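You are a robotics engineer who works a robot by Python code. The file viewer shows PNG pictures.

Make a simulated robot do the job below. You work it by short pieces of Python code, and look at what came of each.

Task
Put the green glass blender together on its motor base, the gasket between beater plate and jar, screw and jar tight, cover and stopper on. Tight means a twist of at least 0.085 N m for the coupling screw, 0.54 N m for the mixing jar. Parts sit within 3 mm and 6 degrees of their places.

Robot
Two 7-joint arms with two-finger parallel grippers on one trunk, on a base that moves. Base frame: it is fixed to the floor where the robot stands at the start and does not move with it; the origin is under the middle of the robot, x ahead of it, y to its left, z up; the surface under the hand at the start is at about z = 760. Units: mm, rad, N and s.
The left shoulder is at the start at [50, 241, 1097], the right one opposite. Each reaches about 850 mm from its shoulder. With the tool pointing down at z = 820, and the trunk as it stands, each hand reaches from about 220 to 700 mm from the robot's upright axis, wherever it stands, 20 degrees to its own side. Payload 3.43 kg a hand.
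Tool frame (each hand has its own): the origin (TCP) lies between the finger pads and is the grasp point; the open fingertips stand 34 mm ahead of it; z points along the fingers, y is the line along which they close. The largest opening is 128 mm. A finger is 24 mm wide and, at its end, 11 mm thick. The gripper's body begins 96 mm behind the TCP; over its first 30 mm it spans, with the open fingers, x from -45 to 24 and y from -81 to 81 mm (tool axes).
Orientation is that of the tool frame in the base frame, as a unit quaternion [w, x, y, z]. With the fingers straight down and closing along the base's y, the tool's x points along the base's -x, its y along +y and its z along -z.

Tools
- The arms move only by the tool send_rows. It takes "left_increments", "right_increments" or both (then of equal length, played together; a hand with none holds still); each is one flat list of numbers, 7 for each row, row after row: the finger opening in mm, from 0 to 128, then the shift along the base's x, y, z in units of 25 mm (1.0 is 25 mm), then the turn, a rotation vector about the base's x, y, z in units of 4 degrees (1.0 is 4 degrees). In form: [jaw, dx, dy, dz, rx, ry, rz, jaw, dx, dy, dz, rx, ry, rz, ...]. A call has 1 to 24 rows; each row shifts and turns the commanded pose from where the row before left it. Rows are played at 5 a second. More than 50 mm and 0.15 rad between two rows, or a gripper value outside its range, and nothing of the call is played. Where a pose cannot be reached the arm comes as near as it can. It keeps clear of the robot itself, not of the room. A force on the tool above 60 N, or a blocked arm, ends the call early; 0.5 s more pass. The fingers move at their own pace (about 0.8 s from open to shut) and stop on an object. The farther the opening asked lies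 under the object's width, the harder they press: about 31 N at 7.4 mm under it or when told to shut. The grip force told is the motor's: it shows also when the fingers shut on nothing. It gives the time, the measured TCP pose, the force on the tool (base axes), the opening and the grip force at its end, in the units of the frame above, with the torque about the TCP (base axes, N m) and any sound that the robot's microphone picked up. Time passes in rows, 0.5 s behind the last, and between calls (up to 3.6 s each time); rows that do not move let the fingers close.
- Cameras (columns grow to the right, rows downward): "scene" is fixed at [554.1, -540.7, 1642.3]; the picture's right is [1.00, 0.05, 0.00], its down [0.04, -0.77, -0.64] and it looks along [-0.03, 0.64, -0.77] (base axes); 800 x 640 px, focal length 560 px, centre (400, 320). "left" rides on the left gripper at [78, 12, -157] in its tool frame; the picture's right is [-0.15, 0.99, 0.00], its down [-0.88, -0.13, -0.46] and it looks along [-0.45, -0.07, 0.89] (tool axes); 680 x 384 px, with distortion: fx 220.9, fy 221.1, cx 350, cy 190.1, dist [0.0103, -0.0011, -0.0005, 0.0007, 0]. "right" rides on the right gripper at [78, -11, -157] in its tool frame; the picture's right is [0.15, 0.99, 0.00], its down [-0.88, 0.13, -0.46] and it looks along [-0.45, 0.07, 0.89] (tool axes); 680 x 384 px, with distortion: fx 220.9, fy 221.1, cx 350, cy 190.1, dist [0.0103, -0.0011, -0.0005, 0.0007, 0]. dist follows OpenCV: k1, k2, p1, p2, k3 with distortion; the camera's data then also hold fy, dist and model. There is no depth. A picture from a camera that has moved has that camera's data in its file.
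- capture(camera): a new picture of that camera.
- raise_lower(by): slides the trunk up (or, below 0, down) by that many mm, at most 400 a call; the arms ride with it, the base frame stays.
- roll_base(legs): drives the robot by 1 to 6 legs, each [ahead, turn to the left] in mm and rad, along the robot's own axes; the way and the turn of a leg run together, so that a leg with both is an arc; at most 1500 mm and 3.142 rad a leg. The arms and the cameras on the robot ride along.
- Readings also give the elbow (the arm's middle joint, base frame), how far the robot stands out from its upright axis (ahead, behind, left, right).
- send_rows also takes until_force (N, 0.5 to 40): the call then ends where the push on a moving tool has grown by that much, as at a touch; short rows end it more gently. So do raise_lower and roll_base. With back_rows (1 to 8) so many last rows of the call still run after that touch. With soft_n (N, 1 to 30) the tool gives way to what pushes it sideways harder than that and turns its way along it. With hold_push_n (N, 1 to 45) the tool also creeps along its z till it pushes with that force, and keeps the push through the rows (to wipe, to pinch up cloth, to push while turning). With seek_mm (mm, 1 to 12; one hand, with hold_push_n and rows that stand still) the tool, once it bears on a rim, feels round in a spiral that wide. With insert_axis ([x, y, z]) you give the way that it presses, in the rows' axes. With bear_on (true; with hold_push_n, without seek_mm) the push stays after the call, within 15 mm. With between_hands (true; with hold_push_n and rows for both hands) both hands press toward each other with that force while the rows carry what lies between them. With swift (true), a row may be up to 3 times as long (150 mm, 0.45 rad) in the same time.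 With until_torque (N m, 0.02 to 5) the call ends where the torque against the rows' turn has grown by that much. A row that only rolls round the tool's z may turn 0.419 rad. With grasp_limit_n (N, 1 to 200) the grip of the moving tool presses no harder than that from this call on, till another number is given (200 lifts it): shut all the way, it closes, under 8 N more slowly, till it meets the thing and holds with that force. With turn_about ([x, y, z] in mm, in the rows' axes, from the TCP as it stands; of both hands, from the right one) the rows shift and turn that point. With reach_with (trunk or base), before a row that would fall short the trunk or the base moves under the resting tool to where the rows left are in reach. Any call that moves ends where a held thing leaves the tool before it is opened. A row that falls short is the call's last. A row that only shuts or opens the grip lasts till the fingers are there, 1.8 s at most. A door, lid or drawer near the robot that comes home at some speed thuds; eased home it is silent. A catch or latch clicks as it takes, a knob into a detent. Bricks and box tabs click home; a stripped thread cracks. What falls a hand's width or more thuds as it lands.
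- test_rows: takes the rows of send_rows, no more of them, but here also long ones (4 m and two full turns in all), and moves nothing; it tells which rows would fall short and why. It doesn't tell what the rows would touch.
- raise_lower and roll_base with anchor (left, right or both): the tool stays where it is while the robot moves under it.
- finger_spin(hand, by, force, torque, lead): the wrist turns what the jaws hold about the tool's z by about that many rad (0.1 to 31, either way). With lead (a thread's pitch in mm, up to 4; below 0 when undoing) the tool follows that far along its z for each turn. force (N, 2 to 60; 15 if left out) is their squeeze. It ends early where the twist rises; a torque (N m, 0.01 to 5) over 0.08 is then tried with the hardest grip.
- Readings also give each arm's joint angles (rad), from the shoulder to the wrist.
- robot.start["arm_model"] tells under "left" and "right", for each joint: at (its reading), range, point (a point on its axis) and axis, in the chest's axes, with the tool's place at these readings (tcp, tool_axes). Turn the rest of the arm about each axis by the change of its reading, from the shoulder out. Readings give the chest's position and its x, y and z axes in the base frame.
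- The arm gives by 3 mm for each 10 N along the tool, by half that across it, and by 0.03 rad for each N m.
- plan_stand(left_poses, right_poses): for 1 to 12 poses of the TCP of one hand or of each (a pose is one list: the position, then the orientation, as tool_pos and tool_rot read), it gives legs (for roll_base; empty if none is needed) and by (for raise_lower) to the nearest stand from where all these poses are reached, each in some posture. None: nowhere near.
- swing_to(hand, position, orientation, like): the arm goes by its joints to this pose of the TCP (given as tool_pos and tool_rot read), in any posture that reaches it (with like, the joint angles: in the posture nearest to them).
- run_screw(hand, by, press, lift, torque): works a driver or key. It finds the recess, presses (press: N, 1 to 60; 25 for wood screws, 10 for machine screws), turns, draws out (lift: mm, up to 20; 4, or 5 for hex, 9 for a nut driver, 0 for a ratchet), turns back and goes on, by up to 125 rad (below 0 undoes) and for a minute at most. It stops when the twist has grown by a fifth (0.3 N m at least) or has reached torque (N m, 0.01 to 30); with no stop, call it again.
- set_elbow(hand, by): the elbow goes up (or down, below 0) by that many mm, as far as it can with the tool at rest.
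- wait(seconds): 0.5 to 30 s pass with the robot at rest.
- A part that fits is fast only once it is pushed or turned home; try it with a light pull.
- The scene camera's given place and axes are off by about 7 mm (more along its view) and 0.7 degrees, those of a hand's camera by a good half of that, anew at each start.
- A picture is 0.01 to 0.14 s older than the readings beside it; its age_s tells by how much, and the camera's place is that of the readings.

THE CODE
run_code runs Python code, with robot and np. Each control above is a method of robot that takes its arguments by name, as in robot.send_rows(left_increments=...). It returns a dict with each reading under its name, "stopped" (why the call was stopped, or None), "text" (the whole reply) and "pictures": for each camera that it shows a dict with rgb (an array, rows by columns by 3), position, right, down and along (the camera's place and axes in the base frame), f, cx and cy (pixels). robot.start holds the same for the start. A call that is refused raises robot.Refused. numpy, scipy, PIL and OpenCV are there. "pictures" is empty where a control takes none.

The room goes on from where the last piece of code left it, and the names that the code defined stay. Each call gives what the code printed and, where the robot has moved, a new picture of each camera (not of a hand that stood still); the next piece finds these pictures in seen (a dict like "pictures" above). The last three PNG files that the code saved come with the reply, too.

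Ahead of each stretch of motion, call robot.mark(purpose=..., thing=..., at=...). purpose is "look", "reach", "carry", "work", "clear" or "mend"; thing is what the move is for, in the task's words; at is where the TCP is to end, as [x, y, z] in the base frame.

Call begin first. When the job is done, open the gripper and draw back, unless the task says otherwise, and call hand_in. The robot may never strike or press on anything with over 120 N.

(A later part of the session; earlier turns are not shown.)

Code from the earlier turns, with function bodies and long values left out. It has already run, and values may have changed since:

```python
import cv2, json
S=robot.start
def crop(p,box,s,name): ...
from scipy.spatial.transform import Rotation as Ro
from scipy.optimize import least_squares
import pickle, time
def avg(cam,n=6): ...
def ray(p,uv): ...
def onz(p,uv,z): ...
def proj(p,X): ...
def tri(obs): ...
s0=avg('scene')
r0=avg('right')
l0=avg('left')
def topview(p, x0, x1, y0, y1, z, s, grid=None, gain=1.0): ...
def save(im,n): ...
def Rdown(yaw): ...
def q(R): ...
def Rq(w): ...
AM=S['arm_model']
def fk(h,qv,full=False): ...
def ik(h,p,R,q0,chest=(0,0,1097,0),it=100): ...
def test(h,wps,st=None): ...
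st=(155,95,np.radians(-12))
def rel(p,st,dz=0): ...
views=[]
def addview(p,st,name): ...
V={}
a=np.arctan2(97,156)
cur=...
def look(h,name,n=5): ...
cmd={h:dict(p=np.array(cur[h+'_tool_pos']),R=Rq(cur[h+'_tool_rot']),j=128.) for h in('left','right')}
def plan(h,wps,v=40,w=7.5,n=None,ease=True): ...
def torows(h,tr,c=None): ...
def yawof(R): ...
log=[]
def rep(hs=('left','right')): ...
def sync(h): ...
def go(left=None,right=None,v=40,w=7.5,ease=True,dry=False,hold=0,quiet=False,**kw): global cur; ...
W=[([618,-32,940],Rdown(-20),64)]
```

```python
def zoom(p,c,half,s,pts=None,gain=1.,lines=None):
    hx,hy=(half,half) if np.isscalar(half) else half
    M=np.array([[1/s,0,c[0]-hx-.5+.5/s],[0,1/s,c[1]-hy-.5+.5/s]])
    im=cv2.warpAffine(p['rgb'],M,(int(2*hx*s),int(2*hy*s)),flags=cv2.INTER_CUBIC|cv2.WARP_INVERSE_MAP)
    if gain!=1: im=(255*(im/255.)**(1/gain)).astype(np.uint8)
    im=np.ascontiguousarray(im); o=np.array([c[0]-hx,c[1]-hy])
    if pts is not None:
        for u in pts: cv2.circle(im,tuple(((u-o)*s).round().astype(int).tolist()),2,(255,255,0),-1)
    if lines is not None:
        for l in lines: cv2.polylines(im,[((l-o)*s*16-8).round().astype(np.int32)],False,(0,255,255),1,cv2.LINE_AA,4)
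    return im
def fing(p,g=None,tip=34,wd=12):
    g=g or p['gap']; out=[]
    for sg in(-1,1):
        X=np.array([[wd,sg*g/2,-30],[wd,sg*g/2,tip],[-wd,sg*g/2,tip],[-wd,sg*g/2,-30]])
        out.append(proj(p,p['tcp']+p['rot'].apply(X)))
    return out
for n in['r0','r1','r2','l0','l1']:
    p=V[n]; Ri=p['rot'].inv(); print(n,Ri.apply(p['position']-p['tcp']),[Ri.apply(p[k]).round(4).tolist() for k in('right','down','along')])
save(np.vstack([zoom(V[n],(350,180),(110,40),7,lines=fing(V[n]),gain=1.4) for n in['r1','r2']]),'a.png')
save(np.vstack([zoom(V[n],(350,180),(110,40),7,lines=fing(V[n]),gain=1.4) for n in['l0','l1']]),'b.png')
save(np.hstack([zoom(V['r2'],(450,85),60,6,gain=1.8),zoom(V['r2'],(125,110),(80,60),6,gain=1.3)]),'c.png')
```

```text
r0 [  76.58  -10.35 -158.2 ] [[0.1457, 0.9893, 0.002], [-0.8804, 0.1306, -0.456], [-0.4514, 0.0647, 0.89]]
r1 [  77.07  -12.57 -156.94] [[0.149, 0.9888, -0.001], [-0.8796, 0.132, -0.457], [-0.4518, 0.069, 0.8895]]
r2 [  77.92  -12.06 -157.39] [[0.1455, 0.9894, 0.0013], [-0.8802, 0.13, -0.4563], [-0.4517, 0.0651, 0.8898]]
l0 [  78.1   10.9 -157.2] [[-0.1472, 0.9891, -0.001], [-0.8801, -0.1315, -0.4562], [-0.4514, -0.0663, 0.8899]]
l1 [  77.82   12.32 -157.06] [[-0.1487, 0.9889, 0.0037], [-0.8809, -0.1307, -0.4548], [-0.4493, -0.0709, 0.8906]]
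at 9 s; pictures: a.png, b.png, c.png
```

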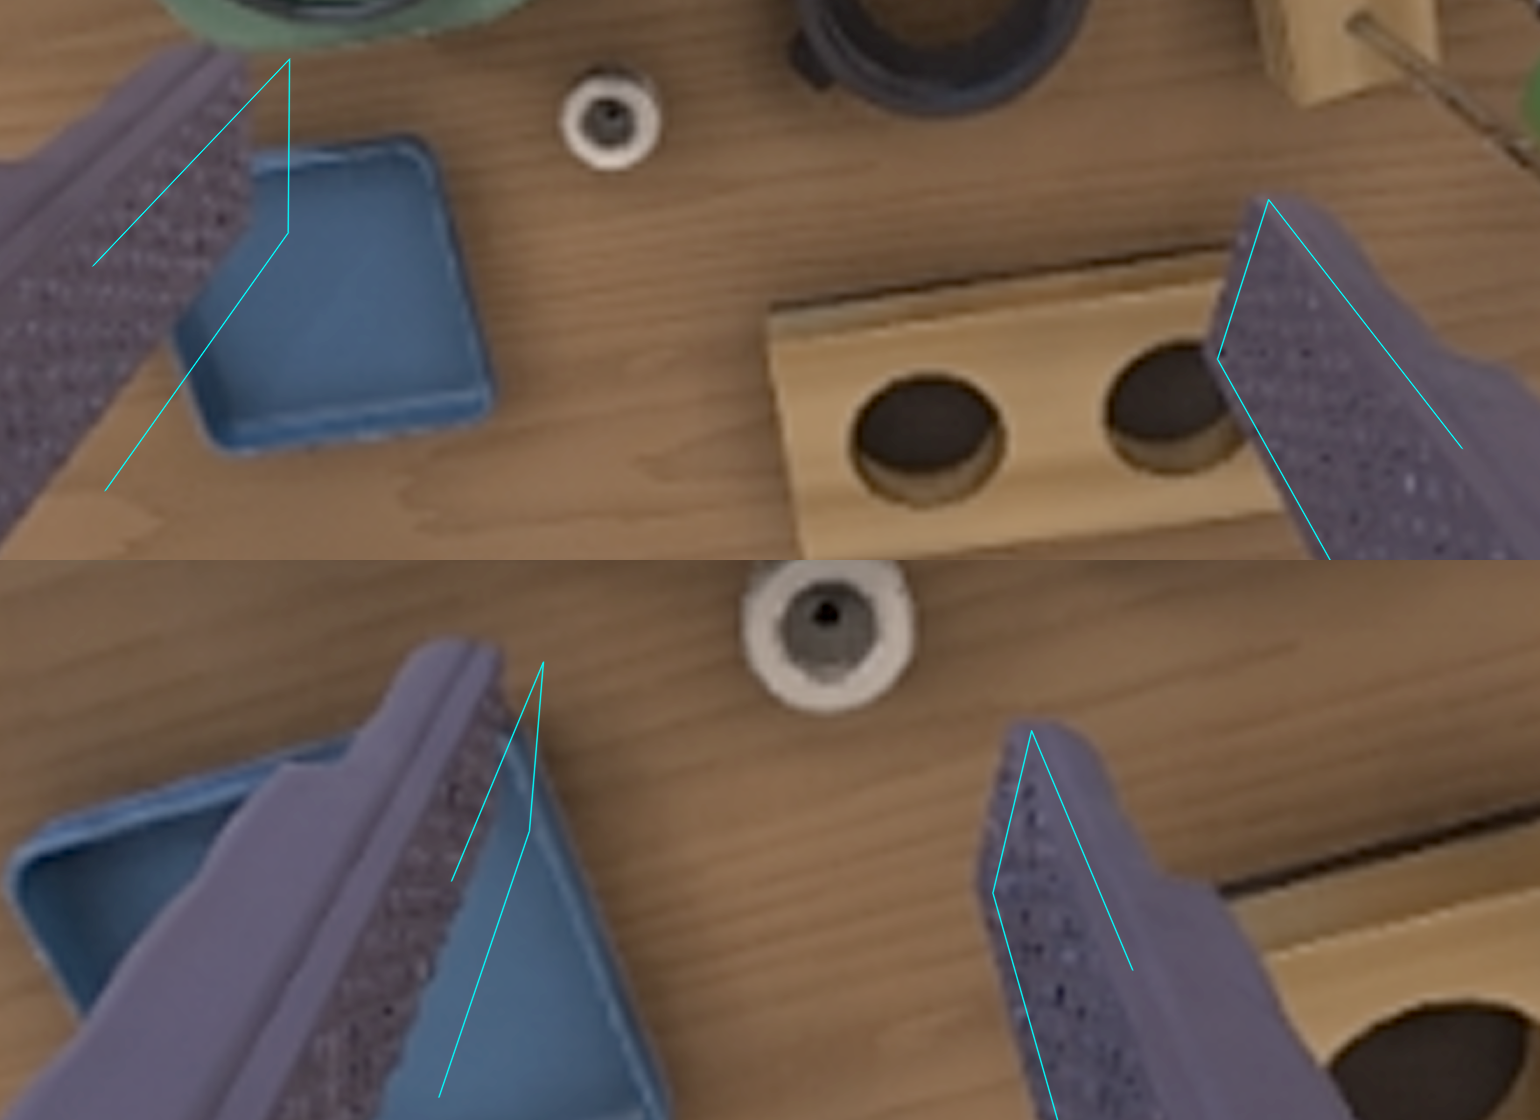

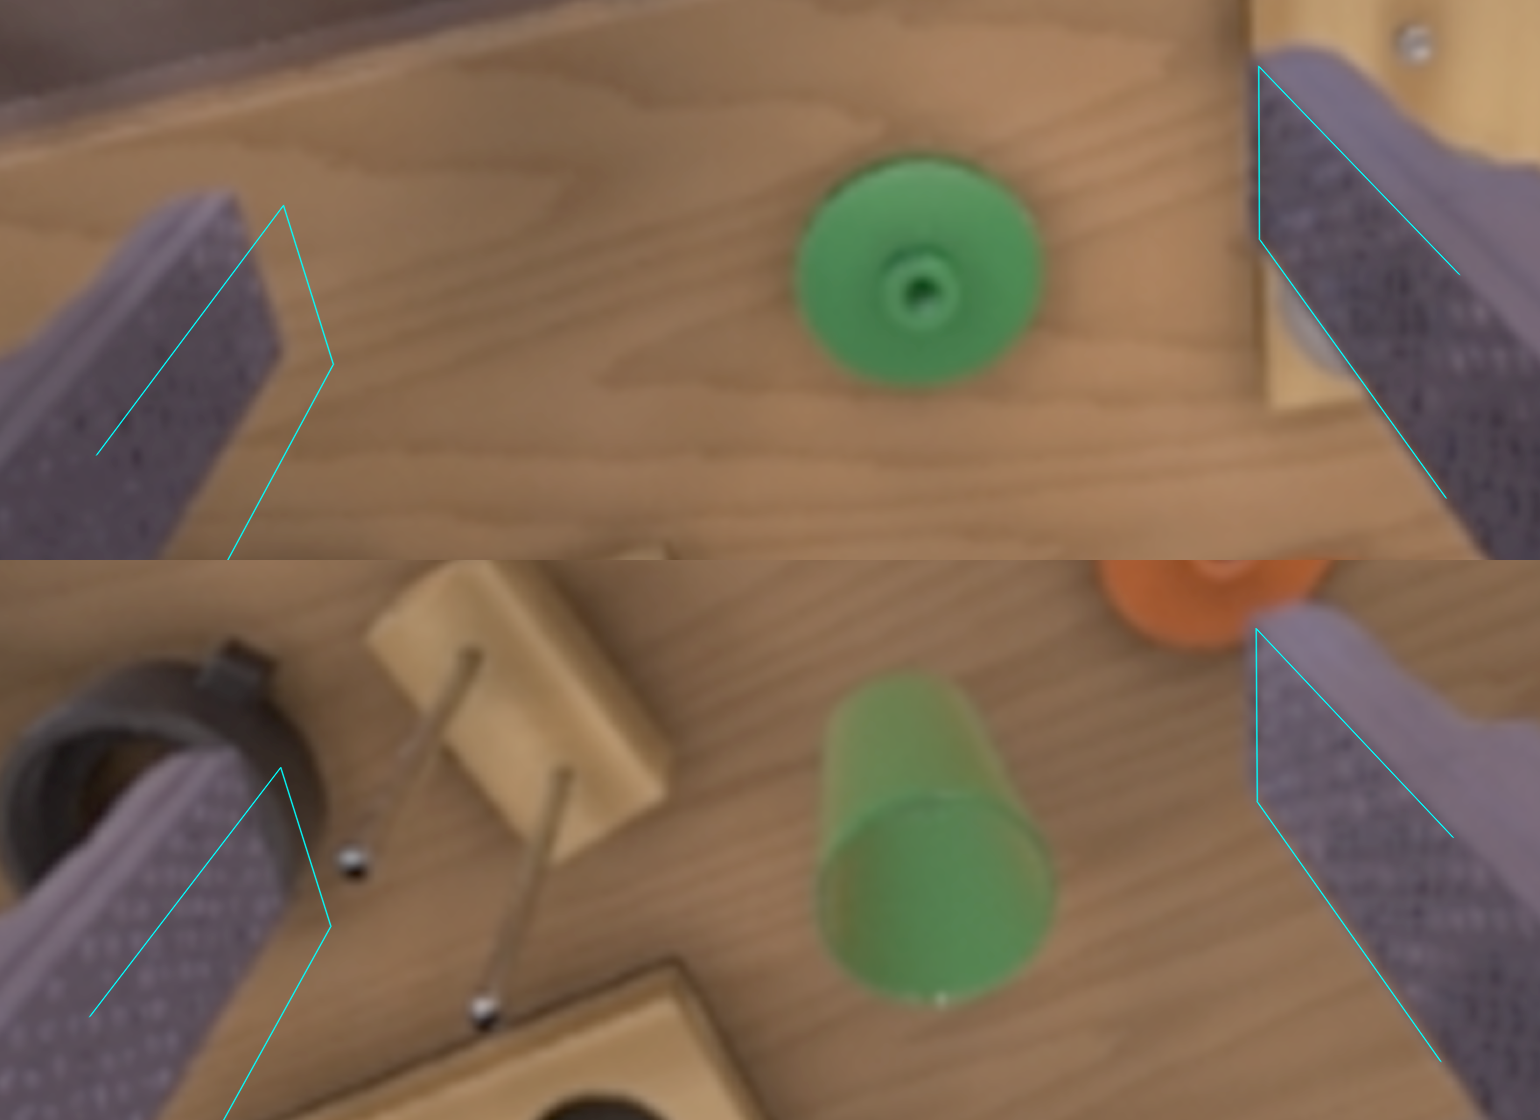

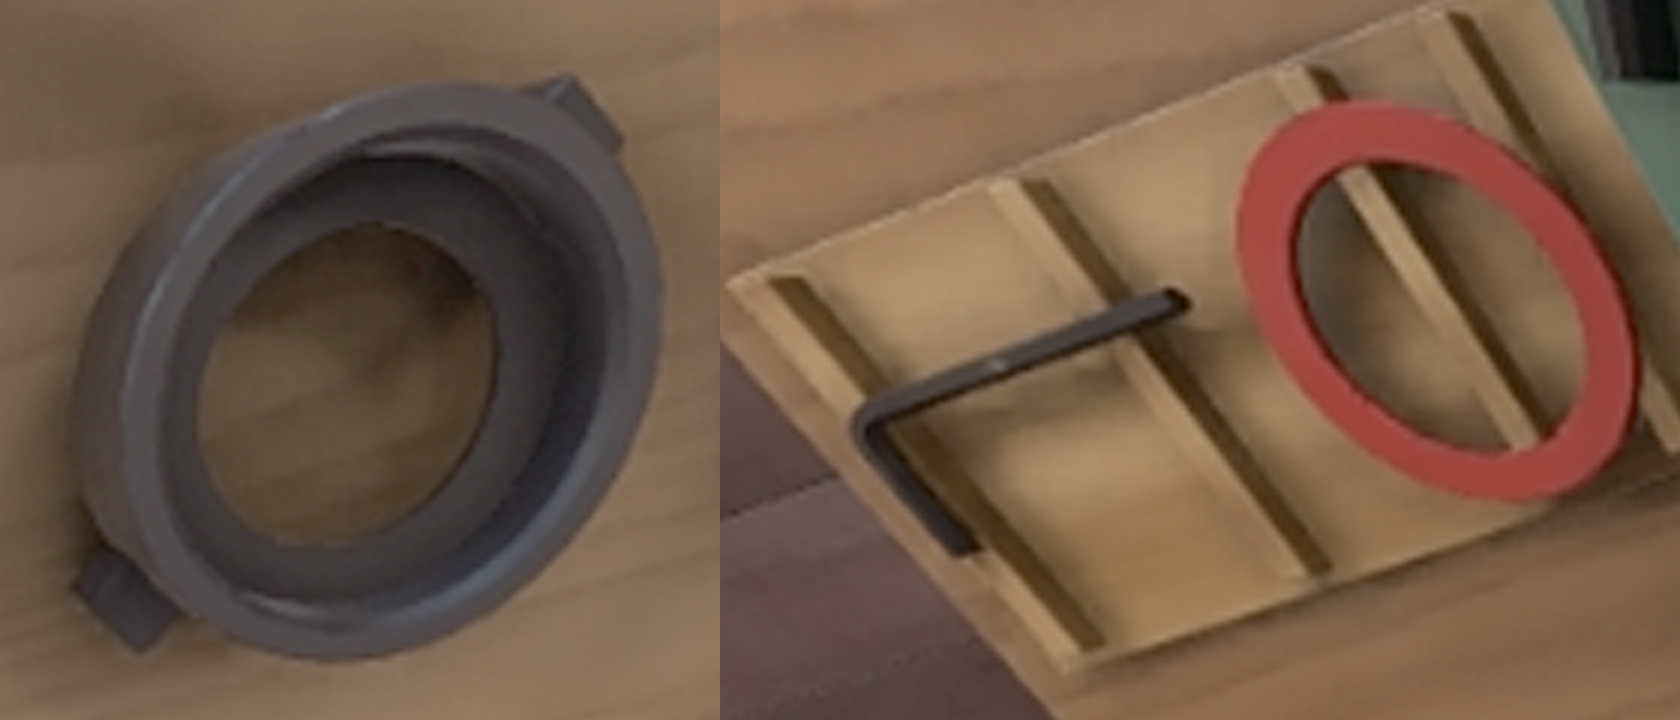

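```python
from scipy import ndimage as ni
def camR(p): return Ro.from_matrix(np.c_[p['right'],p['down'],p['along']])
def setpose(p,pos,R):
    o=dict(p); m=R.as_matrix(); o.update(position=np.array(pos),right=m[:,0],down=m[:,1],along=m[:,2]); return o
C={n:dict(V[n]) for n in V}   # corrected views
ZT=752.
GX=np.arange(260,950,1.);GY=np.arange(-460,960,1.)
GXX,GYY=np.meshgrid(GX,GY,indexing='ij'); ca,sa=np.cos(np.radians(5.8)),np.sin(np.radians(5.8))
TU=GXX*ca+GYY*sa; TV=-GXX*sa+GYY*ca
def boxm(cx,cy,hx,hy,ang):
    c,s=np.cos(np.radians(ang)),np.sin(np.radians(ang)); u=(GXX-cx)*c+(GYY-cy)*s; v=-(GXX-cx)*s+(GYY-cy)*c
    return (abs(u)<hx)&(abs(v)<hy)
TM=(TU>375)&(TU<915)&(TV>-470)&(TV<860)
boxes=[(525,-320,55,120,5.8,775),(768,148,62,125,5.8,790),(585,240,58,30,12,800),(422,503,80,50,2,775),(492,777,60,60,0,945)]
def rect(p):
    P3=np.c_[GXX.ravel(),GYY.ravel(),np.full(GXX.size,ZT)]
    dep=((P3-p['position'])@p['along']).reshape(GXX.shape)
    uv=proj(p,P3).reshape(GXX.shape+(2,)).astype(np.float32)
    im=p['rgb'].astype(np.float32)+1; b=cv2.GaussianBlur(im,(0,0),.8)
    rg=b[...,0]/b[...,1]; gb=b[...,1]/b[...,2]
    m=((rg>1.22)&(rg<1.65)&(gb>1.2)&(gb<1.9)).astype(np.uint8)
    for cx,cy,hx,hy,ang,zt in boxes:
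        c=np.array([[sx*hx,sy*hy,z] for sx in(-1,1) for sy in(-1,1) for z in(ZT,zt)]); c=Ro.from_euler('z',ang,degrees=True).apply(c)+[cx,cy,0]
        dd=(c-p['position']); dd=(dd@p['along'])/np.linalg.norm(dd,axis=1)
        if dd.min()>.33: cv2.fillConvexPoly(m,cv2.convexHull(proj(p,c).astype(np.int32)),0)
    m=cv2.erode(m,np.ones((5,5),np.uint8))
    g=cv2.remap(np.log(im.sum(2)),uv[...,0]-.5,uv[...,1]-.5,cv2.INTER_CUBIC,borderMode=cv2.BORDER_REPLICATE)
    dist=np.linalg.norm(P3-p['position'],axis=1).reshape(GXX.shape)
    mm=(cv2.remap(m,uv[...,0]-.5,uv[...,1]-.5,cv2.INTER_NEAREST)>0)&TM&(dep/dist>.45)
    res=dep/p['f']*np.sqrt(dep/(p['position'][2]-ZT))  # mm per px
    return g,mm,res
def band(g,m,s1,s2):
    mf=m.astype(np.float32); G=lambda a,s:cv2.GaussianBlur(a,(0,0),s)
    return (G(g*mf,s1)/(G(mf,s1)+1e-6)-G(g*mf,s2)/(G(mf,s2)+1e-6))*mf
ims=[]
for n in['s0','r0','r1','r2','l0','l1']:
    g,m,res=rect(C[n]); ims.append(cv2.resize(np.clip(128+band(g,m,1.2,6)*3000,0,255).astype(np.uint8)[::-1,::-1],None,fx=.6,fy=.6,interpolation=cv2.INTER_AREA))
save(np.vstack([np.hstack(ims[i:i+2]) for i in(0,2,4)]),'a.png')
```

```text
at 9 s; pictures: a.png
```

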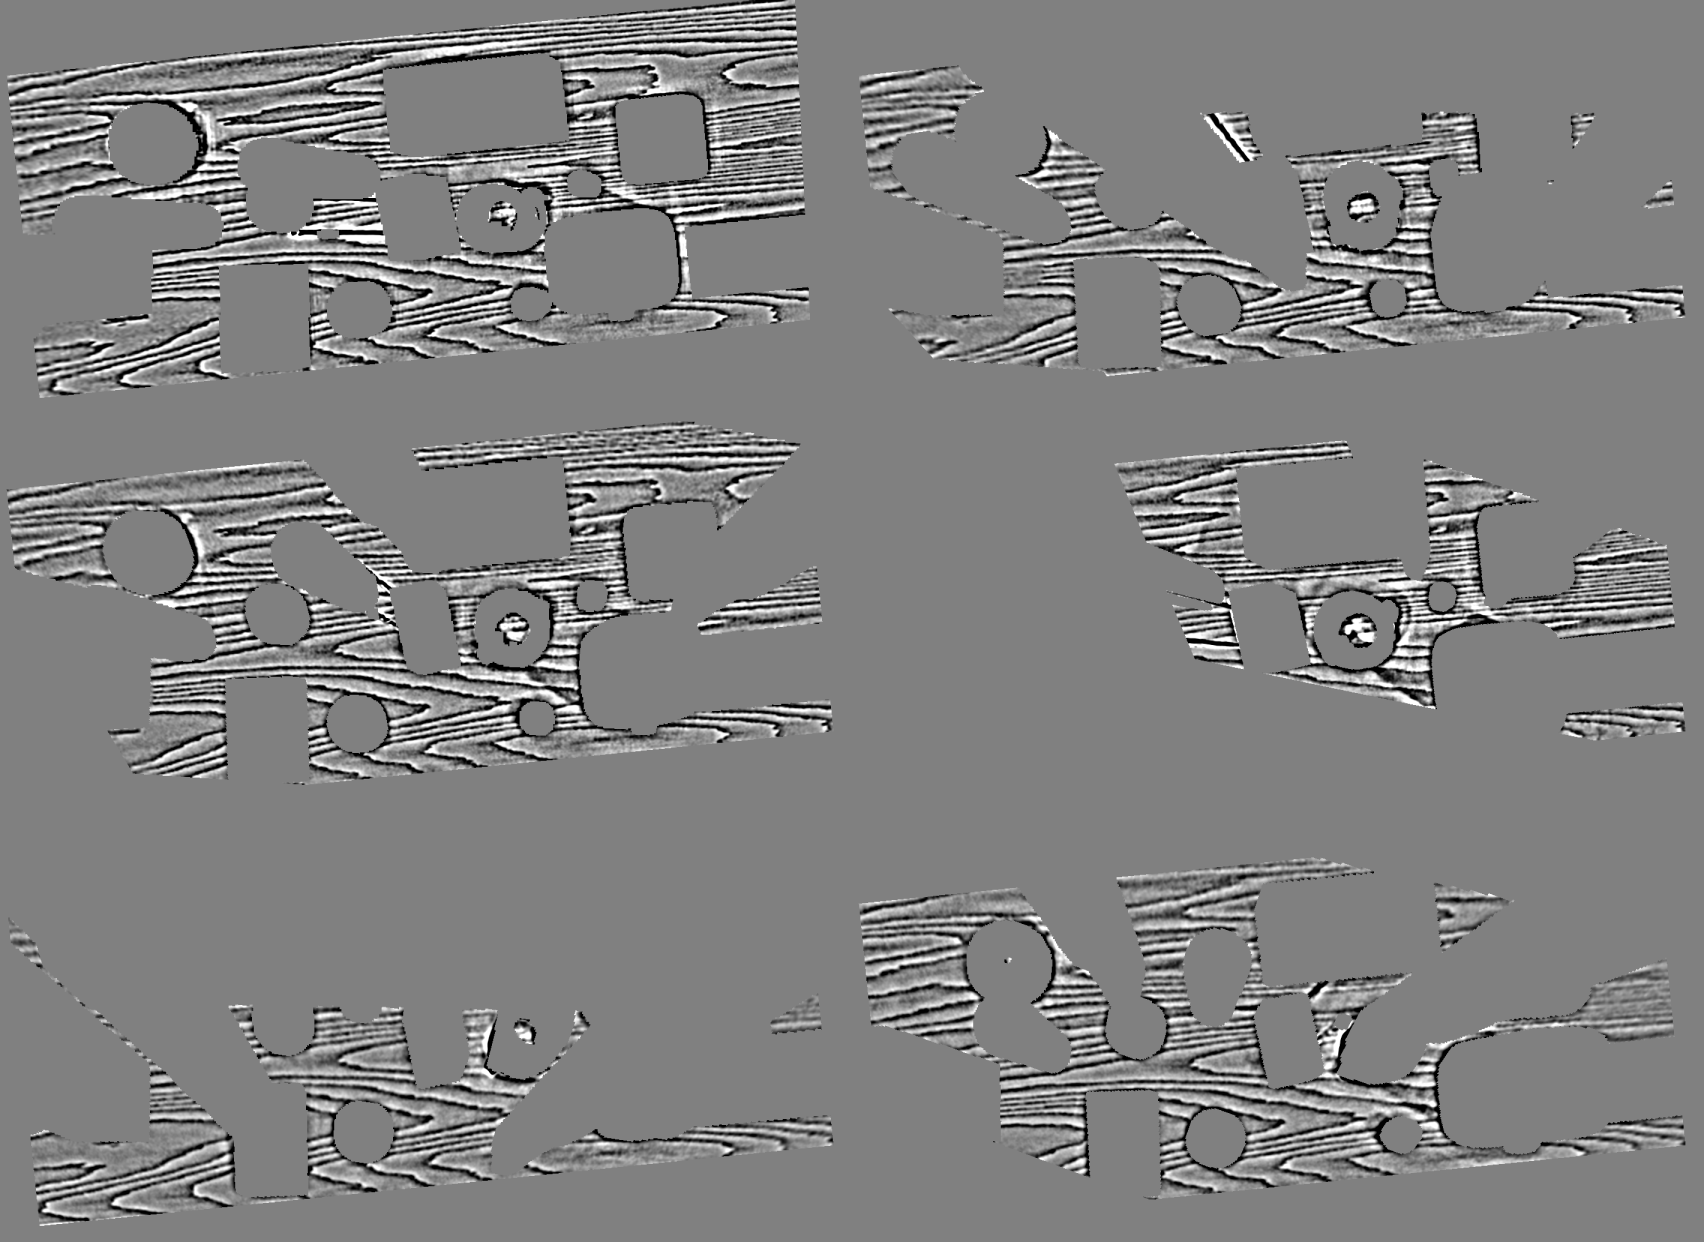

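```python
def rays(p,uv):
    uv=np.asarray(uv,float).reshape(-1,2)
    if 'dist' in p:
        K=np.array([[p['f'],0,p['cx']],[0,p['fy'],p['cy']],[0,0,1]]); xy=cv2.undistortPoints(uv[:,None],K,np.array(p['dist']))[:,0]
    else: xy=(uv-[p['cx'],p['cy']])/p['f']
    return np.c_[xy,np.ones(len(xy))]
RC={}
def prep(n):
    g,m,res=rect(C[n]); m2=ni.binary_erosion(m,iterations=2)
    RC[n]=(np.clip(band(g,m,1.5,6),-.06,.06)*m2,m2,res.astype(np.float16),dict(C[n]),ZT)
def match(a,b,R=4,H=20,step=24):
    A,ma,ra,pa,za=RC[a];B,mb,rb,pb,zb=RC[b]; out=[]
    fr=cv2.blur((ma&mb).astype(np.float32),(2*H+1,2*H+1))
    I,J=np.mgrid[-H:H+1,-H:H+1].astype(np.float32)
    for i in range(H+R+6,len(GX)-H-R-6,step):
        for j in range(H+R+6,len(GY)-H-R-6,step):
            if fr[i,j]<.55: continue
            T=A[i-H:i+H+1,j-H:j+H+1]; mt=ma[i-H:i+H+1,j-H:j+H+1]
            cc=cv2.matchTemplate(B[i-H-R:i+H+R+1,j-H-R:j+H+R+1],T,cv2.TM_CCORR_NORMED)
            d=np.array(np.unravel_index(cc.argmax(),cc.shape),float)-R
            if cc.max()<.55: continue
            E=R+5; Bs=B[i-H-E:i+H+E+1,j-H-E:j+H+E+1]; Ms=mb[i-H-E:i+H+E+1,j-H-E:j+H+E+1].astype(np.float32); ok=True
            for it in range(6):
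                mx,my=(J+H+E+d[1]).astype(np.float32),(I+H+E+d[0]).astype(np.float32)
                Wp=cv2.remap(Bs,mx,my,cv2.INTER_LINEAR); m=cv2.erode((mt&(cv2.remap(Ms,mx,my,cv2.INTER_LINEAR)>.99)).astype(np.uint8),np.ones((3,3),np.uint8))>0
                if m.sum()<500: ok=False;break
                t=T/np.sqrt((T[m]**2).mean()); w=Wp/np.sqrt((Wp[m]**2).mean())
                gx,gy=np.gradient((t+w)/2); G=np.c_[gx[m],gy[m]]; e=(t-w)[m]
                Hs=G.T@G; d+=np.clip(np.linalg.solve(Hs+1e-3*np.eye(2),G.T@e),-1,1)
                if abs(d).max()>R+3: ok=False;break
            if not ok: continue
            ncc=(t*w)[m].mean()
            if ncc<.8: continue
            g1=np.gradient(t);g2=np.gradient(w);Hc=np.c_[g1[0][m],g1[1][m]].T@np.c_[g2[0][m],g2[1][m]];Hc=(Hc+Hc.T)/2
            ev,U=np.linalg.eigh(Hc); ev=np.maximum(ev,1e-2)
            sg=np.sqrt(60*(e**2).mean()/ev+(.06*max(float(ra[i,j]),float(rb[i,j])))**2)
            wg=(G**2).sum(1); c=np.array([GX[i]+(I[m]*wg).sum()/wg.sum(),GY[j]+(J[m]*wg).sum()/wg.sum()])
            da=camR(pa).inv().apply(np.r_[c,za]-pa['position']); db=camR(pb).inv().apply(np.r_[c+d,zb]-pb['position'])
            out.append((da/da[2],db/db[2],(U/sg).T))
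    return [np.array(x) for x in zip(*out)] if len(out)>=3 else None
def nomR(h):
    ps=[V[n] for n in V if V[n]['cam']==h]; return Ro.concatenate([p['rot'].inv()*camR(p) for p in ps]).mean()
NOM={'right':(np.array([77.7,-11.5,-157.3]),nomR('right')),'left':(np.array([77.7,11.5,-157.3]),nomR('left'))}
M={}; FO={'right':[],'left':[]}; LM={}
o=np.array([240,140])
for g,pts in[(128,[(244,46),(253,212),(1254,195),(1205,347)]),(64,[(500,87),(497,250),(1010,165),(977,325)])]:
    for (sx,sy),u in zip([(1,-1),(-1,-1),(1,1),(-1,1)],pts): FO['right'].append((sx,sy,g,o+np.array(u)/7))
for g,pts in[(128,[(233,191),(283,352),(1251,52),(1252,222)])]:
    for (sx,sy),u in zip([(1,-1),(-1,-1),(1,1),(-1,1)],pts): FO['left'].append((sx,sy,g,o+np.array(u)/7))
HE={h:NOM[h] for h in NOM}; LX={}; FP=np.zeros(3)
def ba(names,verbose=True):
    global ZT,FP
    idx={n:i for i,n in enumerate(names)}; N=len(names)
    lms=[k for k in LM if sum(n in idx for n in LM[k])>=2]
    R0=Ro.concatenate([camR(C[n]) for n in names]); P0=np.array([C[n]['position'] for n in names])
    RV=Ro.concatenate([camR(V[n]) for n in names]); PV=np.array([V[n]['position'] for n in names])
    hi={h:np.array([idx[n] for n in names if V[n]['cam']==h]) for h in('right','left','scene')}
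    TT={}
    for h in NOM:
        Rt=RV[hi[h]]*NOM[h][1].inv(); Pt=PV[hi[h]]-Rt.apply(NOM[h][0])
        TT[h]=[(Pt,Rt),(np.array([V[names[i]]['tcp'] for i in hi[h]]),Ro.concatenate([V[names[i]]['rot'] for i in hi[h]]))]
    x0=np.r_[np.zeros(6*N),*[np.r_[HE[h][0]-NOM[h][0],(HE[h][1]*NOM[h][1].inv()).as_rotvec(degrees=True)] for h in('right','left')],ZT-752,FP,*[tri([(C[n],u) for n,u in LM[k].items() if n in idx])[0] for k in lms]]
    ms=[(idx[a],idx[b],m) for (a,b),m in M.items() if m is not None and a in idx and b in idx]
    ia=np.concatenate([[a]*len(m[0]) for a,b,m in ms]);ib=np.concatenate([[b]*len(m[0]) for a,b,m in ms]);DA,DB,WW=[np.concatenate([m[k] for a,b,m in ms]) for k in range(3)]
    lo=[(j,idx[n],rays(V[n],u)[0,:2],V[n]['f']) for j,k in enumerate(lms) for n,u in LM[k].items() if n in idx]
    if lo: lj,li,lu,lf=[np.array(v) for v in zip(*lo)]
    fo={h:(np.array([f[:3] for f in FO[h]],float),rays(V[h[0]+'0'],[f[3] for f in FO[h]])[:,:2]) for h in FO}
    def f(x,info=False):
        d=x[:6*N].reshape(N,6); Pp=P0+d[:,:3]; Rr_=Ro.from_rotvec(d[:,3:],degrees=True)*R0; Rm=Rr_.as_matrix(); z=752+x[6*N+12]; fp=x[6*N+13:6*N+16]
        def hit(i,D):
            w=np.einsum('nij,nj->ni',Rm[i],D); return Pp[i,:2]+w[:,:2]*((z-Pp[i,2])/w[:,2])[:,None]
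        e=np.einsum('nij,nj->ni',WW,hit(ia,DA)-hit(ib,DB)); nn=(e**2).sum(1)+1e-12
        r=[(e*np.sqrt(4*np.log1p(nn/4)/nn)[:,None]).ravel()*.5]; he={}; pe={}
        for k,h in enumerate(('right','left')):
            y=x[6*N+6*k:6*N+6*k+6]; hp=NOM[h][0]+y[:3]; hr=Ro.from_rotvec(y[3:],degrees=True)*NOM[h][1]; he[h]=(hp,hr)
            r+=[y[:3]/3,y[3:]/.4]
            Rt=Rr_[hi[h]]*hr.inv(); Pt=Pp[hi[h]]-Rt.apply(hp); pe[h]=[]
            for pt,rt in TT[h]:
                er=(rt*Rt.inv()).as_rotvec(degrees=True); r+=[(pt-Pt).ravel()/.9,er.ravel()/.2]; pe[h].append(np.c_[pt-Pt,er])
            s,u=fo[h]; X=np.c_[s[:,0]*(12+fp[0]),s[:,1]*(s[:,2]/2+fp[1]),np.full(len(s),34+fp[2])]; X=hr.inv().apply(X-hp)
            r.append((X[:,:2]/X[:,2:]-u).ravel()*221/.6)
        r.append(fp/[1,2,1.])
        r+=[(Pp-PV)[hi['scene']].ravel()/7,(Rr_[hi['scene']]*RV[hi['scene']].inv()).as_rotvec(degrees=True).ravel()/.7]
        Xl=x[6*N+16:].reshape(-1,3); le=None
        if lo:
            Xc=np.einsum('nji,nj->ni',Rm[li],Xl[lj]-Pp[li]); le=(Xc[:,:2]/Xc[:,2:]-lu)*lf[:,None]; r.append(le.ravel()/.15)
        if info: return Pp,Rr_,z,fp,he,pe,np.sqrt(nn),Xl,le
        return np.concatenate(r)
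    sol=least_squares(f,x0,x_scale='jac',max_nfev=30,ftol=1e-6)
    Pp,Rr_,ZT,FP,he,pe,nn,Xl,le=f(sol.x,True); HE.update(he)
    for n in names: C[n]=setpose(V[n],Pp[idx[n]],Rr_[idx[n]])
    for k,X in zip(lms,Xl): LX[k]=X
    if verbose:
        sd=np.sqrt(np.diag(np.linalg.inv(sol.jac.T@sol.jac)))
        print('ZT %.2f +-%.2f'%(ZT,sd[6*N+12]),'FP',FP,'n',len(nn),'med',np.median(nn).round(2))
        for k,h in enumerate(('right','left')):
            print(h,sol.x[6*N+6*k:6*N+6*k+6],'+-',sd[6*N+6*k:6*N+6*k+6])
            for i,a,b in zip(hi[h],*pe[h]): print('  ',names[i],a,b)
        for j,k in enumerate(lms): print(k,LX[k],'res',abs(le[lj==j]).max().round(2))
names=['s0','r0','r1','r2','l0','l1']
t0=time.time()
for R in(10,3):
    for n in names: prep(n)
    for i,a in enumerate(names):
        for b in names[i+1:]: M[a,b]=match(a,b,R)
    ba(names); print(time.time()-t0)
```

```text
ZT 760.57 +-1.56 FP [-0.5   1.17 -0.32] n 2470 med 0.71
right [-1.19  3.73  0.82  0.12 -0.19  0.02] +- [0.64 0.37 1.45 0.08 0.08 0.1 ]
   r0 [ 0.62 -0.03  0.16 -0.1   0.02 -0.  ] [-0.46 -0.89 -0.7  -0.03 -0.    0.06]
   r1 [ 0.44 -0.8   0.13  0.07  0.04  0.1 ] [-0.09 -0.08  0.43 -0.03  0.08 -0.03]
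   r2 [-0.51  0.03 -0.1  -0.03 -0.06  0.04] [-0.06  0.67 -0.17  0.   -0.07  0.12]
left [-3.55  2.69  3.76  0.07 -0.09 -0.46] +- [0.68 0.48 1.43 0.1  0.1  0.11]
   l0 [-0.2   0.57 -0.09  0.11 -0.06 -0.06] [ 0.02  0.76 -0.05 -0.02  0.   -0.1 ]
   l1 [ 0.01  0.14  0.12 -0.01  0.06 -0.05] [ 0.22 -0.32  0.42  0.1  -0.03 -0.01]
5.1890645027160645
ZT 760.54 +-1.56 FP [-0.5   1.17 -0.32] n 2725 med 0.68
right [-1.15  3.73  0.83  0.12 -0.2   0.02] +- [0.64 0.37 1.45 0.08 0.08 0.1 ]
   r0 [ 0.62 -0.1   0.1  -0.09  0.01 -0.  ] [-0.46 -0.96 -0.76 -0.02 -0.01  0.06]
   r1 [ 0.5  -0.74  0.15  0.06  0.04  0.11] [-0.03 -0.03  0.46 -0.04  0.09 -0.03]
   r2 [-0.51  0.04 -0.04 -0.03 -0.05  0.04] [-0.06  0.67 -0.12  0.   -0.06  0.12]
left [-3.57  2.66  3.76  0.06 -0.09 -0.46] +- [0.68 0.48 1.43 0.1  0.1  0.11]
   l0 [-0.2   0.62 -0.1   0.11 -0.06 -0.06] [ 0.01  0.81 -0.07 -0.02  0.01 -0.1 ]
   l1 [-0.05  0.11  0.12 -0.01  0.06 -0.05] [ 0.17 -0.36  0.42  0.11 -0.03 -0.01]
9.771324634552002
at 9 s; pictures: none, as the robot has not moved
```

```python
def circ(c,r,n=72,a0=0,a1=360):
    a=np.radians(np.linspace(a0,a1,n)); return np.c_[c[0]+r*np.cos(a),c[1]+r*np.sin(a),np.full(n,c[2])]
def samp(im,uv): return cv2.remap(im.astype(np.float32),(uv[...,0]-.5).astype(np.float32),(uv[...,1]-.5).astype(np.float32),cv2.INTER_CUBIC)
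def fitc(ns,c,r,w=2.5,pol=0,fixz=False,side=None,minc=6,it=4,chan=None,pr=True):
    # pol: +1 brighter outside, -1 darker outside, 0 any colour step; side: 'far'/'near' half as seen from the camera
    x=np.r_[c,r].astype(float); a=np.radians(np.arange(0,360,5)); U=np.c_[np.cos(a),np.sin(a),0*a]
    for k in range(it):
        obs=[]
        for n in ns:
            p=C[n] if isinstance(n,str) else n; t=np.arange(-w,w+.01,.1)
            X=x[:3]+U[:,None]*(x[3]+t)[None,:,None]; uv=proj(p,X.reshape(-1,3)).reshape(len(a),len(t),2)
            s=samp(p['rgb'],uv); g=ni.gaussian_filter1d(s,3,axis=1,order=1,mode='nearest')*10
            g=np.linalg.norm(g,axis=2) if pol==0 else pol*(g@(np.array(chan) if chan else np.ones(3)/1.73))
            j=g.argmax(1); ok=(j>2)&(j<len(t)-3)&(g.max(1)>minc)&(uv[...,0].min(1)>1)&(uv[...,1].min(1)>1)&(uv[...,0].max(1)<p['rgb'].shape[1]-1)
            if side:
                dv=(x[:3]-p['position'])[:2]; dd=U[:,:2]@dv+x[3]
                ok&=(dd>0) if side=='far' else (dd<0)
            if ok.sum()>3: obs.append((p,camR(p).apply(rays(p,uv[np.arange(len(a)),j][ok]))))
        def f(y,sp=False):
            r=[]
            for p,D in obs:
                z=c[2] if fixz else y[2]; X=p['position']+D*((z-p['position'][2])/D[:,2])[:,None]
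                r.append((np.linalg.norm(X[:,:2]-y[:2],axis=1)-y[3])*p['f']/((x[:3]-p['position'])@p['along']))
            return r if sp else np.r_[np.concatenate(r),(y[2]-c[2])*(10 if fixz else .01)]
        x=least_squares(f,x,loss='cauchy',f_scale=.25).x
    if pr: print(x,[(len(e),float(np.median(abs(e)).round(2))) for e in f(x,True)])
    return x
def showc(ns,cs,name,half=None,gain=1.3,px=400,cols=4):
    ims=[]
    for n in ns:
        p=C[n]; ls=[proj(p,circ(c[:3],c[3])) for c in cs]; al=np.vstack(ls); cc=(al.max(0)+al.min(0))/2; hh=half or int((al.max(0)-al.min(0)).max()*.62+4)
        ims.append(cv2.resize(zoom(p,cc,hh,px/2/hh,lines=ls,gain=gain),(px,px)))
    while len(ims)%cols and len(ims)>cols: ims.append(ims[0]*0)
    im=np.vstack([np.hstack(ims[i:i+cols]) for i in range(0,len(ims),cols)])
    if name: save(im,name)
    return im
cs,cr=C['s0'],C['r0']
e=lambda a,b:tri([(cs,a),(cr,b)])[0]
print('shaft'); shaft=fitc(['s0','r0','r1','r2','l1'],e((320+311/4.5,270+650/4.5),(130+779/5,110+386/5)),3,w=2,pol=1)
c0=e((320+640/4.5,270+629/4.5),(130+947/5,110+533/5))
print('coupling'); cp_i=fitc(['s0','r0','r1','r2'],c0,10.5,pol=1); cp_o=fitc(['s0','r0','r1','r2'],cp_i[:3],17,pol=-1,side='far')
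print('stopper'); stp=fitc(['s0','r0','r1','l1'],e((320+169/4.5,270+432/4.5),(130+1171/5,110+207/5)),23,pol=-1,side='far',w=3)
print('collar'); col=fitc(['s0','r0','r1','r2'],e((320+503/4.5,270+337/4.5),(130+1202/5,110+495/5)),50,pol=1,side='far',w=3,minc=3)
print('gasket'); gas=fitc(['s0','r0','r1','r2'],e((320+325/4.5,430+550/4.5),(222,163)),40,pol=-1,chan=[1,-1.4,0],w=5);gas_i=fitc(['s0','r0','r1','r2'],gas[:3],30,pol=1,chan=[1,-1.4,0],w=3)
ns=['s0','r0','r1','r2']
save(np.vstack([showc(ns,[shaft],None,12),showc(ns,[cp_i,cp_o,np.r_[cp_o[:2],ZT,cp_o[3]]],None),showc(['s0','r0','r1','l1'],[stp],None)]),'a.png')
save(np.vstack([showc(ns,[col,np.r_[col[:2],ZT,col[3]]],None,gain=1.8),showc(ns,[gas,gas_i],None)]),'b.png')
```

```text
shaft
[514.82 -88.61 874.66   2.71] [(72, 0.06), (72, 0.1), (72, 0.11), (72, 0.24), (72, 0.15)]
coupling
[640.05 -21.48 784.07  10.55] [(72, 0.27), (72, 0.15), (72, 0.17), (72, 0.16)]
[640.11 -21.2  783.63  17.57] [(37, 0.11), (37, 0.12), (38, 0.06), (41, 0.08)]
stopper
[445.8   65.99 785.09  22.36] [(37, 0.16), (39, 0.09), (72, 0.16), (37, 0.15)]
collar
[584.87 104.   808.63  52.09] [(38, 0.11), (35, 0.1), (35, 0.11), (43, 0.16)]
gasket
[ 526.24 -266.73  775.33   42.34] [(72, 0.24), (46, 0.21), (72, 0.2), (72, 0.14)]
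[ 526.26 -266.66  774.98   30.21] [(72, 0.31), (46, 0.27), (72, 0.32), (72, 0.25)]
at 9 s; pictures: a.png, b.png
```

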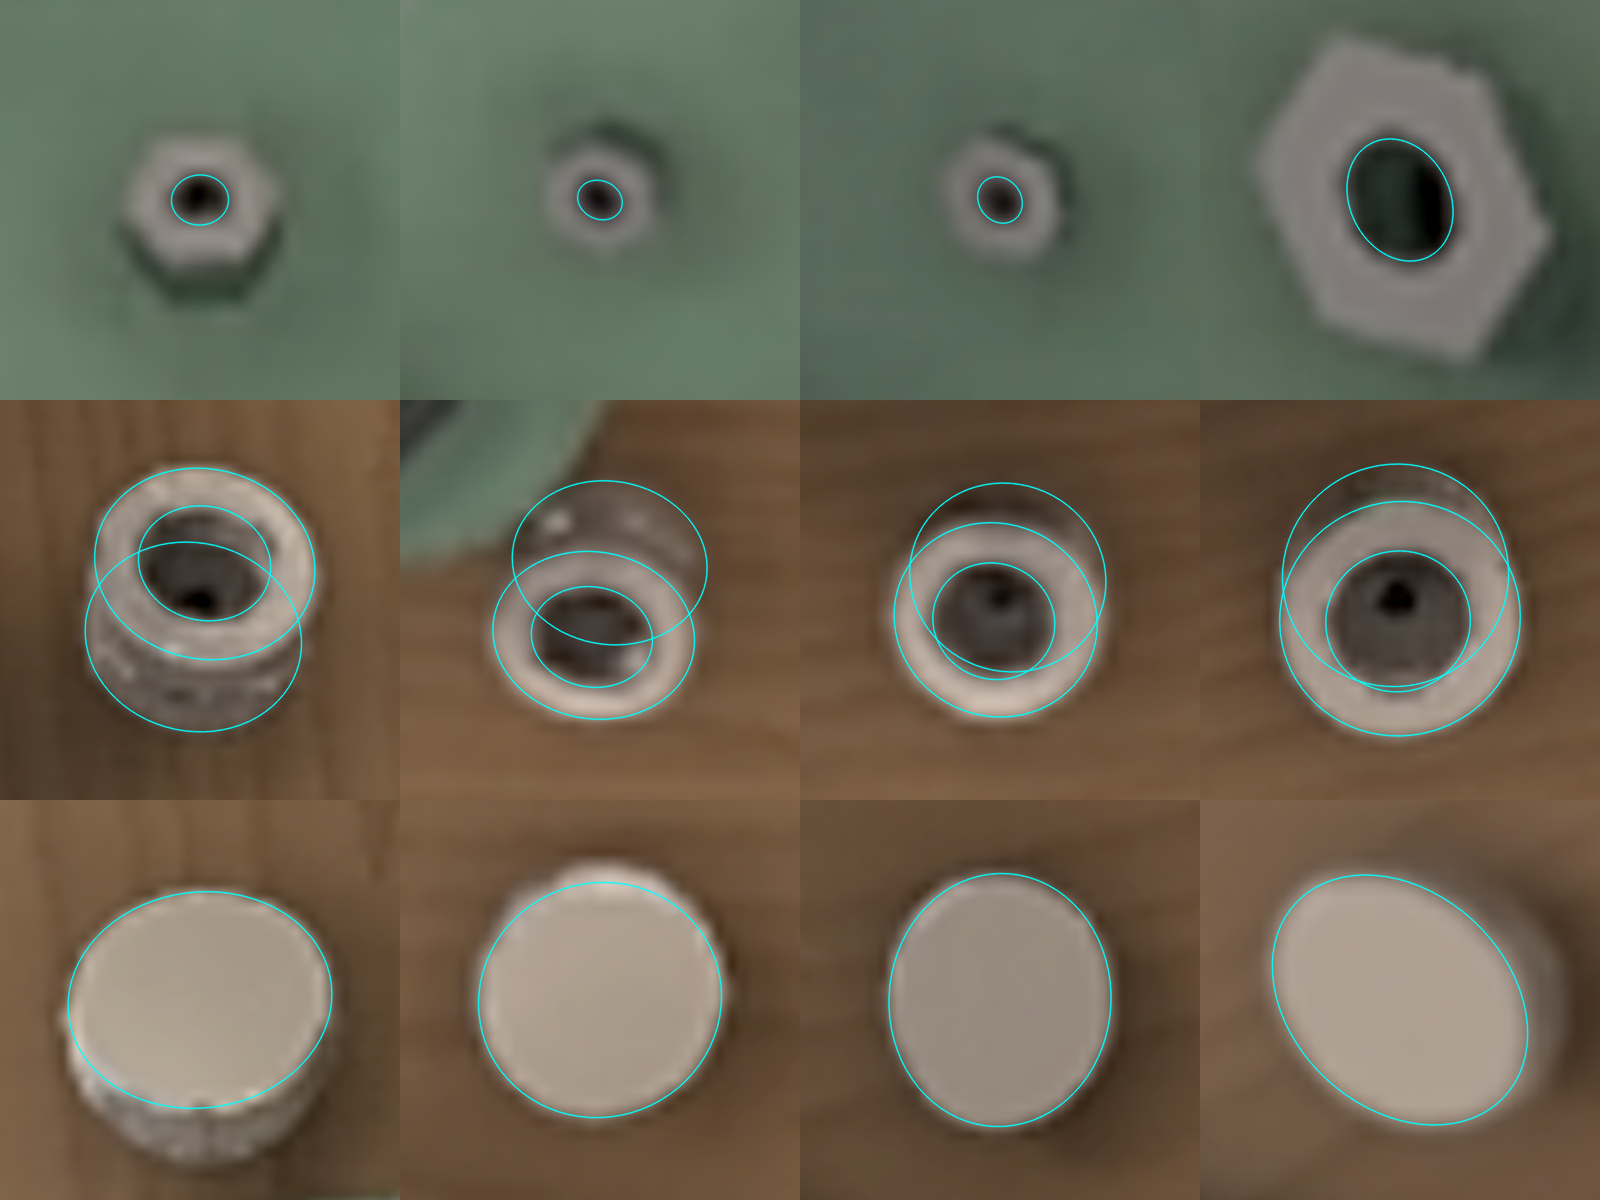

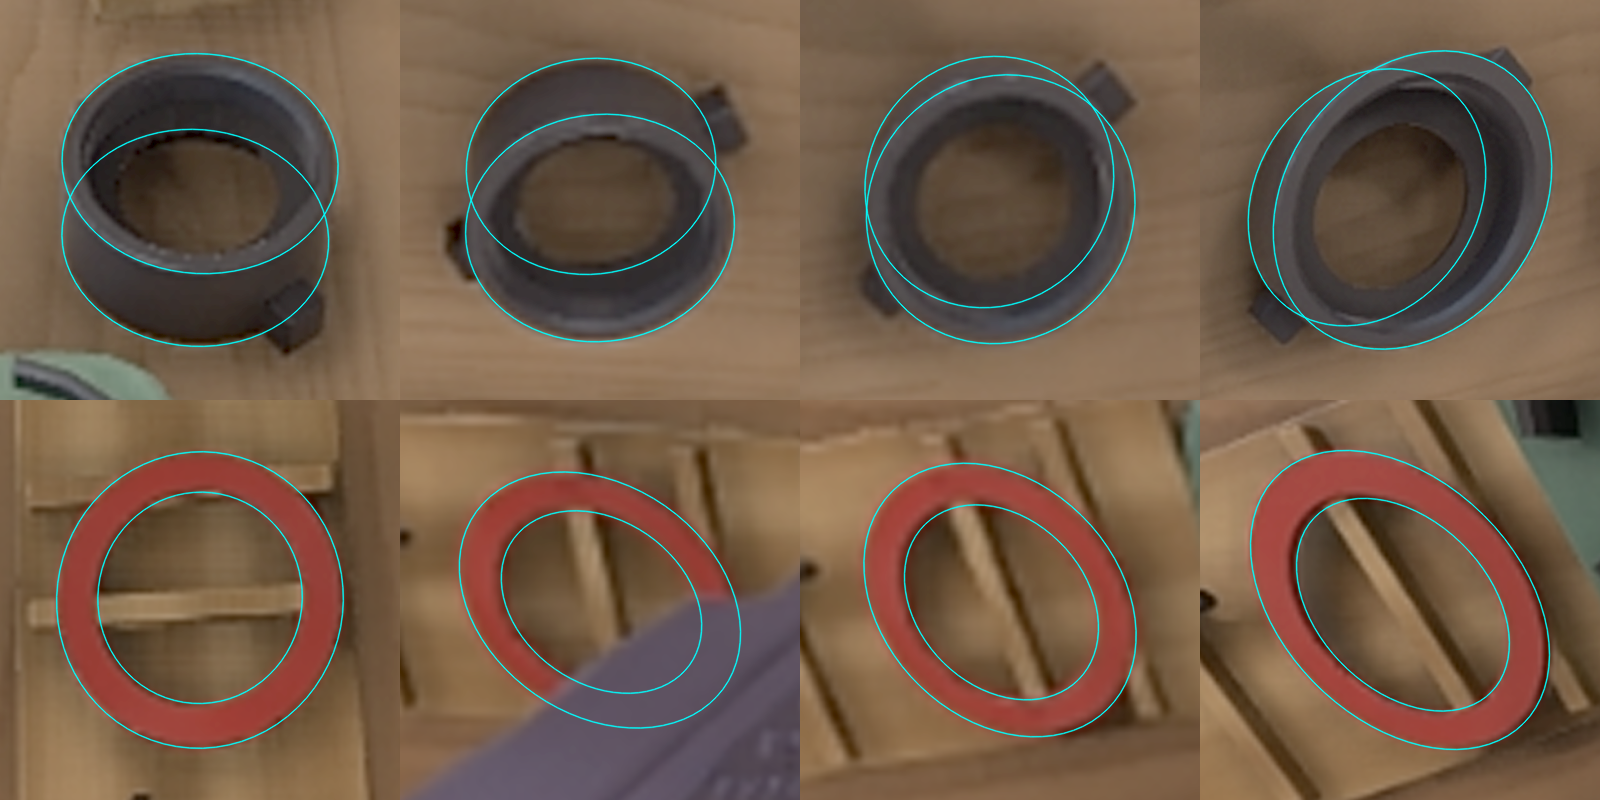

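```python
def reg(n,refs=None,verbose=True,pw=1.0):
    # register one new hand view on the table's grain, other views fixed
    p=V[n];h=p['cam']; Rt=camR(p)*NOM[h][1].inv(); Pt=p['position']-Rt.apply(NOM[h][0])
    Rt=Ro.concatenate([Rt,p['rot']]).mean(); Pt=(Pt+p['tcp'])/2
    def cam(x): R=Ro.from_rotvec(x[3:],degrees=True)*Rt; return Pt+x[:3]+R.apply(HE[h][0]),R*HE[h][1],R
    x=np.zeros(6); C[n]=setpose(p,*cam(x)[:2]); refs=refs or [m for m in names if m!=n]
    for R in(3,2):
        prep(n)
        for m in refs: M[m,n]=match(m,n,R)
        ms=[(m,M[m,n]) for m in refs if M[m,n] is not None]
        XA=[]
        for m,mm in ms:
            w=camR(C[m]).apply(mm[0]); XA.append(C[m]['position'][:2]+w[:,:2]*((ZT-C[m]['position'][2])/w[:,2])[:,None])
        if not ms: print('no match'); sd=None; nn=[0]; break
        XA=np.vstack(XA);DB=np.vstack([mm[1] for m,mm in ms]);WW=np.vstack([mm[2] for m,mm in ms])
        def f(x,info=False):
            P_,R_,_=cam(x); w=R_.apply(DB); e=np.einsum('nij,nj->ni',WW,XA-P_[:2]-w[:,:2]*((ZT-P_[2])/w[:,2])[:,None]); nn=(e**2).sum(1)+1e-12
            if info: return np.sqrt(nn)
            r=[(e*np.sqrt(4*np.log1p(nn/4)/nn)[:,None]).ravel()*.5,x[:3]/.65*pw,x[3:]/.1*pw]
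            for k in LM:
                if n in LM[k] and k in LX: r.append((proj(setpose(p,P_,R_),LX[k])[0]-LM[k][n])/.15)
            return np.concatenate(r)
        sol=least_squares(f,x); x=sol.x; C[n]=setpose(p,*cam(x)[:2]); sd=np.sqrt(np.diag(np.linalg.inv(sol.jac.T@sol.jac))); nn=f(x,True)
    C[n]['vt']=Pt+x[:3]; C[n]['vr']=cam(x)[2]
    if verbose: print(n,'seen tcp',C[n]['vt'],'minus reading',x,'+-',sd,'n',len(nn),np.median(nn).round(2),'| minus cmd',C[n]['vt']-cmd[h]['p'],(C[n]['vr']*cmd[h]['R'].inv()).as_rotvec(degrees=True))
    return C[n]
def see(h,n,add=False,k=5):
    look(h,n,k)
    if h=='scene': C[n]=setpose(V[n],C['s0']['position'],camR(C['s0'])); return C[n]
    p=reg(n)
    if add: names.append(n)
    return p
go(right=[([639.5,-21.8,832],Rdown(-20),54)])
p=see('right','r3',True)
save(topview(p,610,670,-51,9,784,14,10),'a.png')
fitc(['r3'],cp_i[:3],10.5,pol=1,fixz=True);fitc(['s0','r0','r1','r2','r3'],cp_i[:3],10.5,pol=1)
fitc(['r1','r2','r3'],cp_i[:3]-[0,0,11],2.7,pol=1,w=2,minc=3)
```

```text
right pos [639.  -21.6 833.2] err [-0.5  0.2  1.2] rerr [-0.23  0.04  0.19] yaw -19.8 
  F [0.1, 0.1, -0.6] M [0.01, -0.01, -0.01] gap 53.9 grip 0.1 q [1.541, 0.175, -1.85, 1.321, -1.529, 1.292, -1.85] elbow [453.7, -243.1, 1151.7]
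t 10.1 stopped None chest [158.5, 98.7, 1166.7] {"right joints allow a turn about the tool's z of": [4.887, -1.047]}
code13:31: RuntimeWarning: invalid value encountered in sqrt
  res=dep/p['f']*np.sqrt(dep/(p['position'][2]-ZT))  # mm per px
r3 seen tcp [639.56 -21.36 833.24] minus reading [ 0.85  0.73  0.7   0.11 -0.01 -0.03] +- [0.08 0.18 0.12 0.02 0.06 0.01] n 202 0.62 | minus cmd [0.06 0.44 1.24] [-0.12  0.11  0.13]
[639.93 -21.24 784.07  10.39] [(72, 0.11)]
[640.12 -21.32 783.62  10.45] [(72, 0.23), (72, 0.18), (72, 0.19), (72, 0.14), (72, 0.17)]
[640.29 -21.49 771.29   2.8 ] [(68, 0.31), (72, 0.11), (72, 0.16)]
at 10 s; pictures: scene, right, a.png
```

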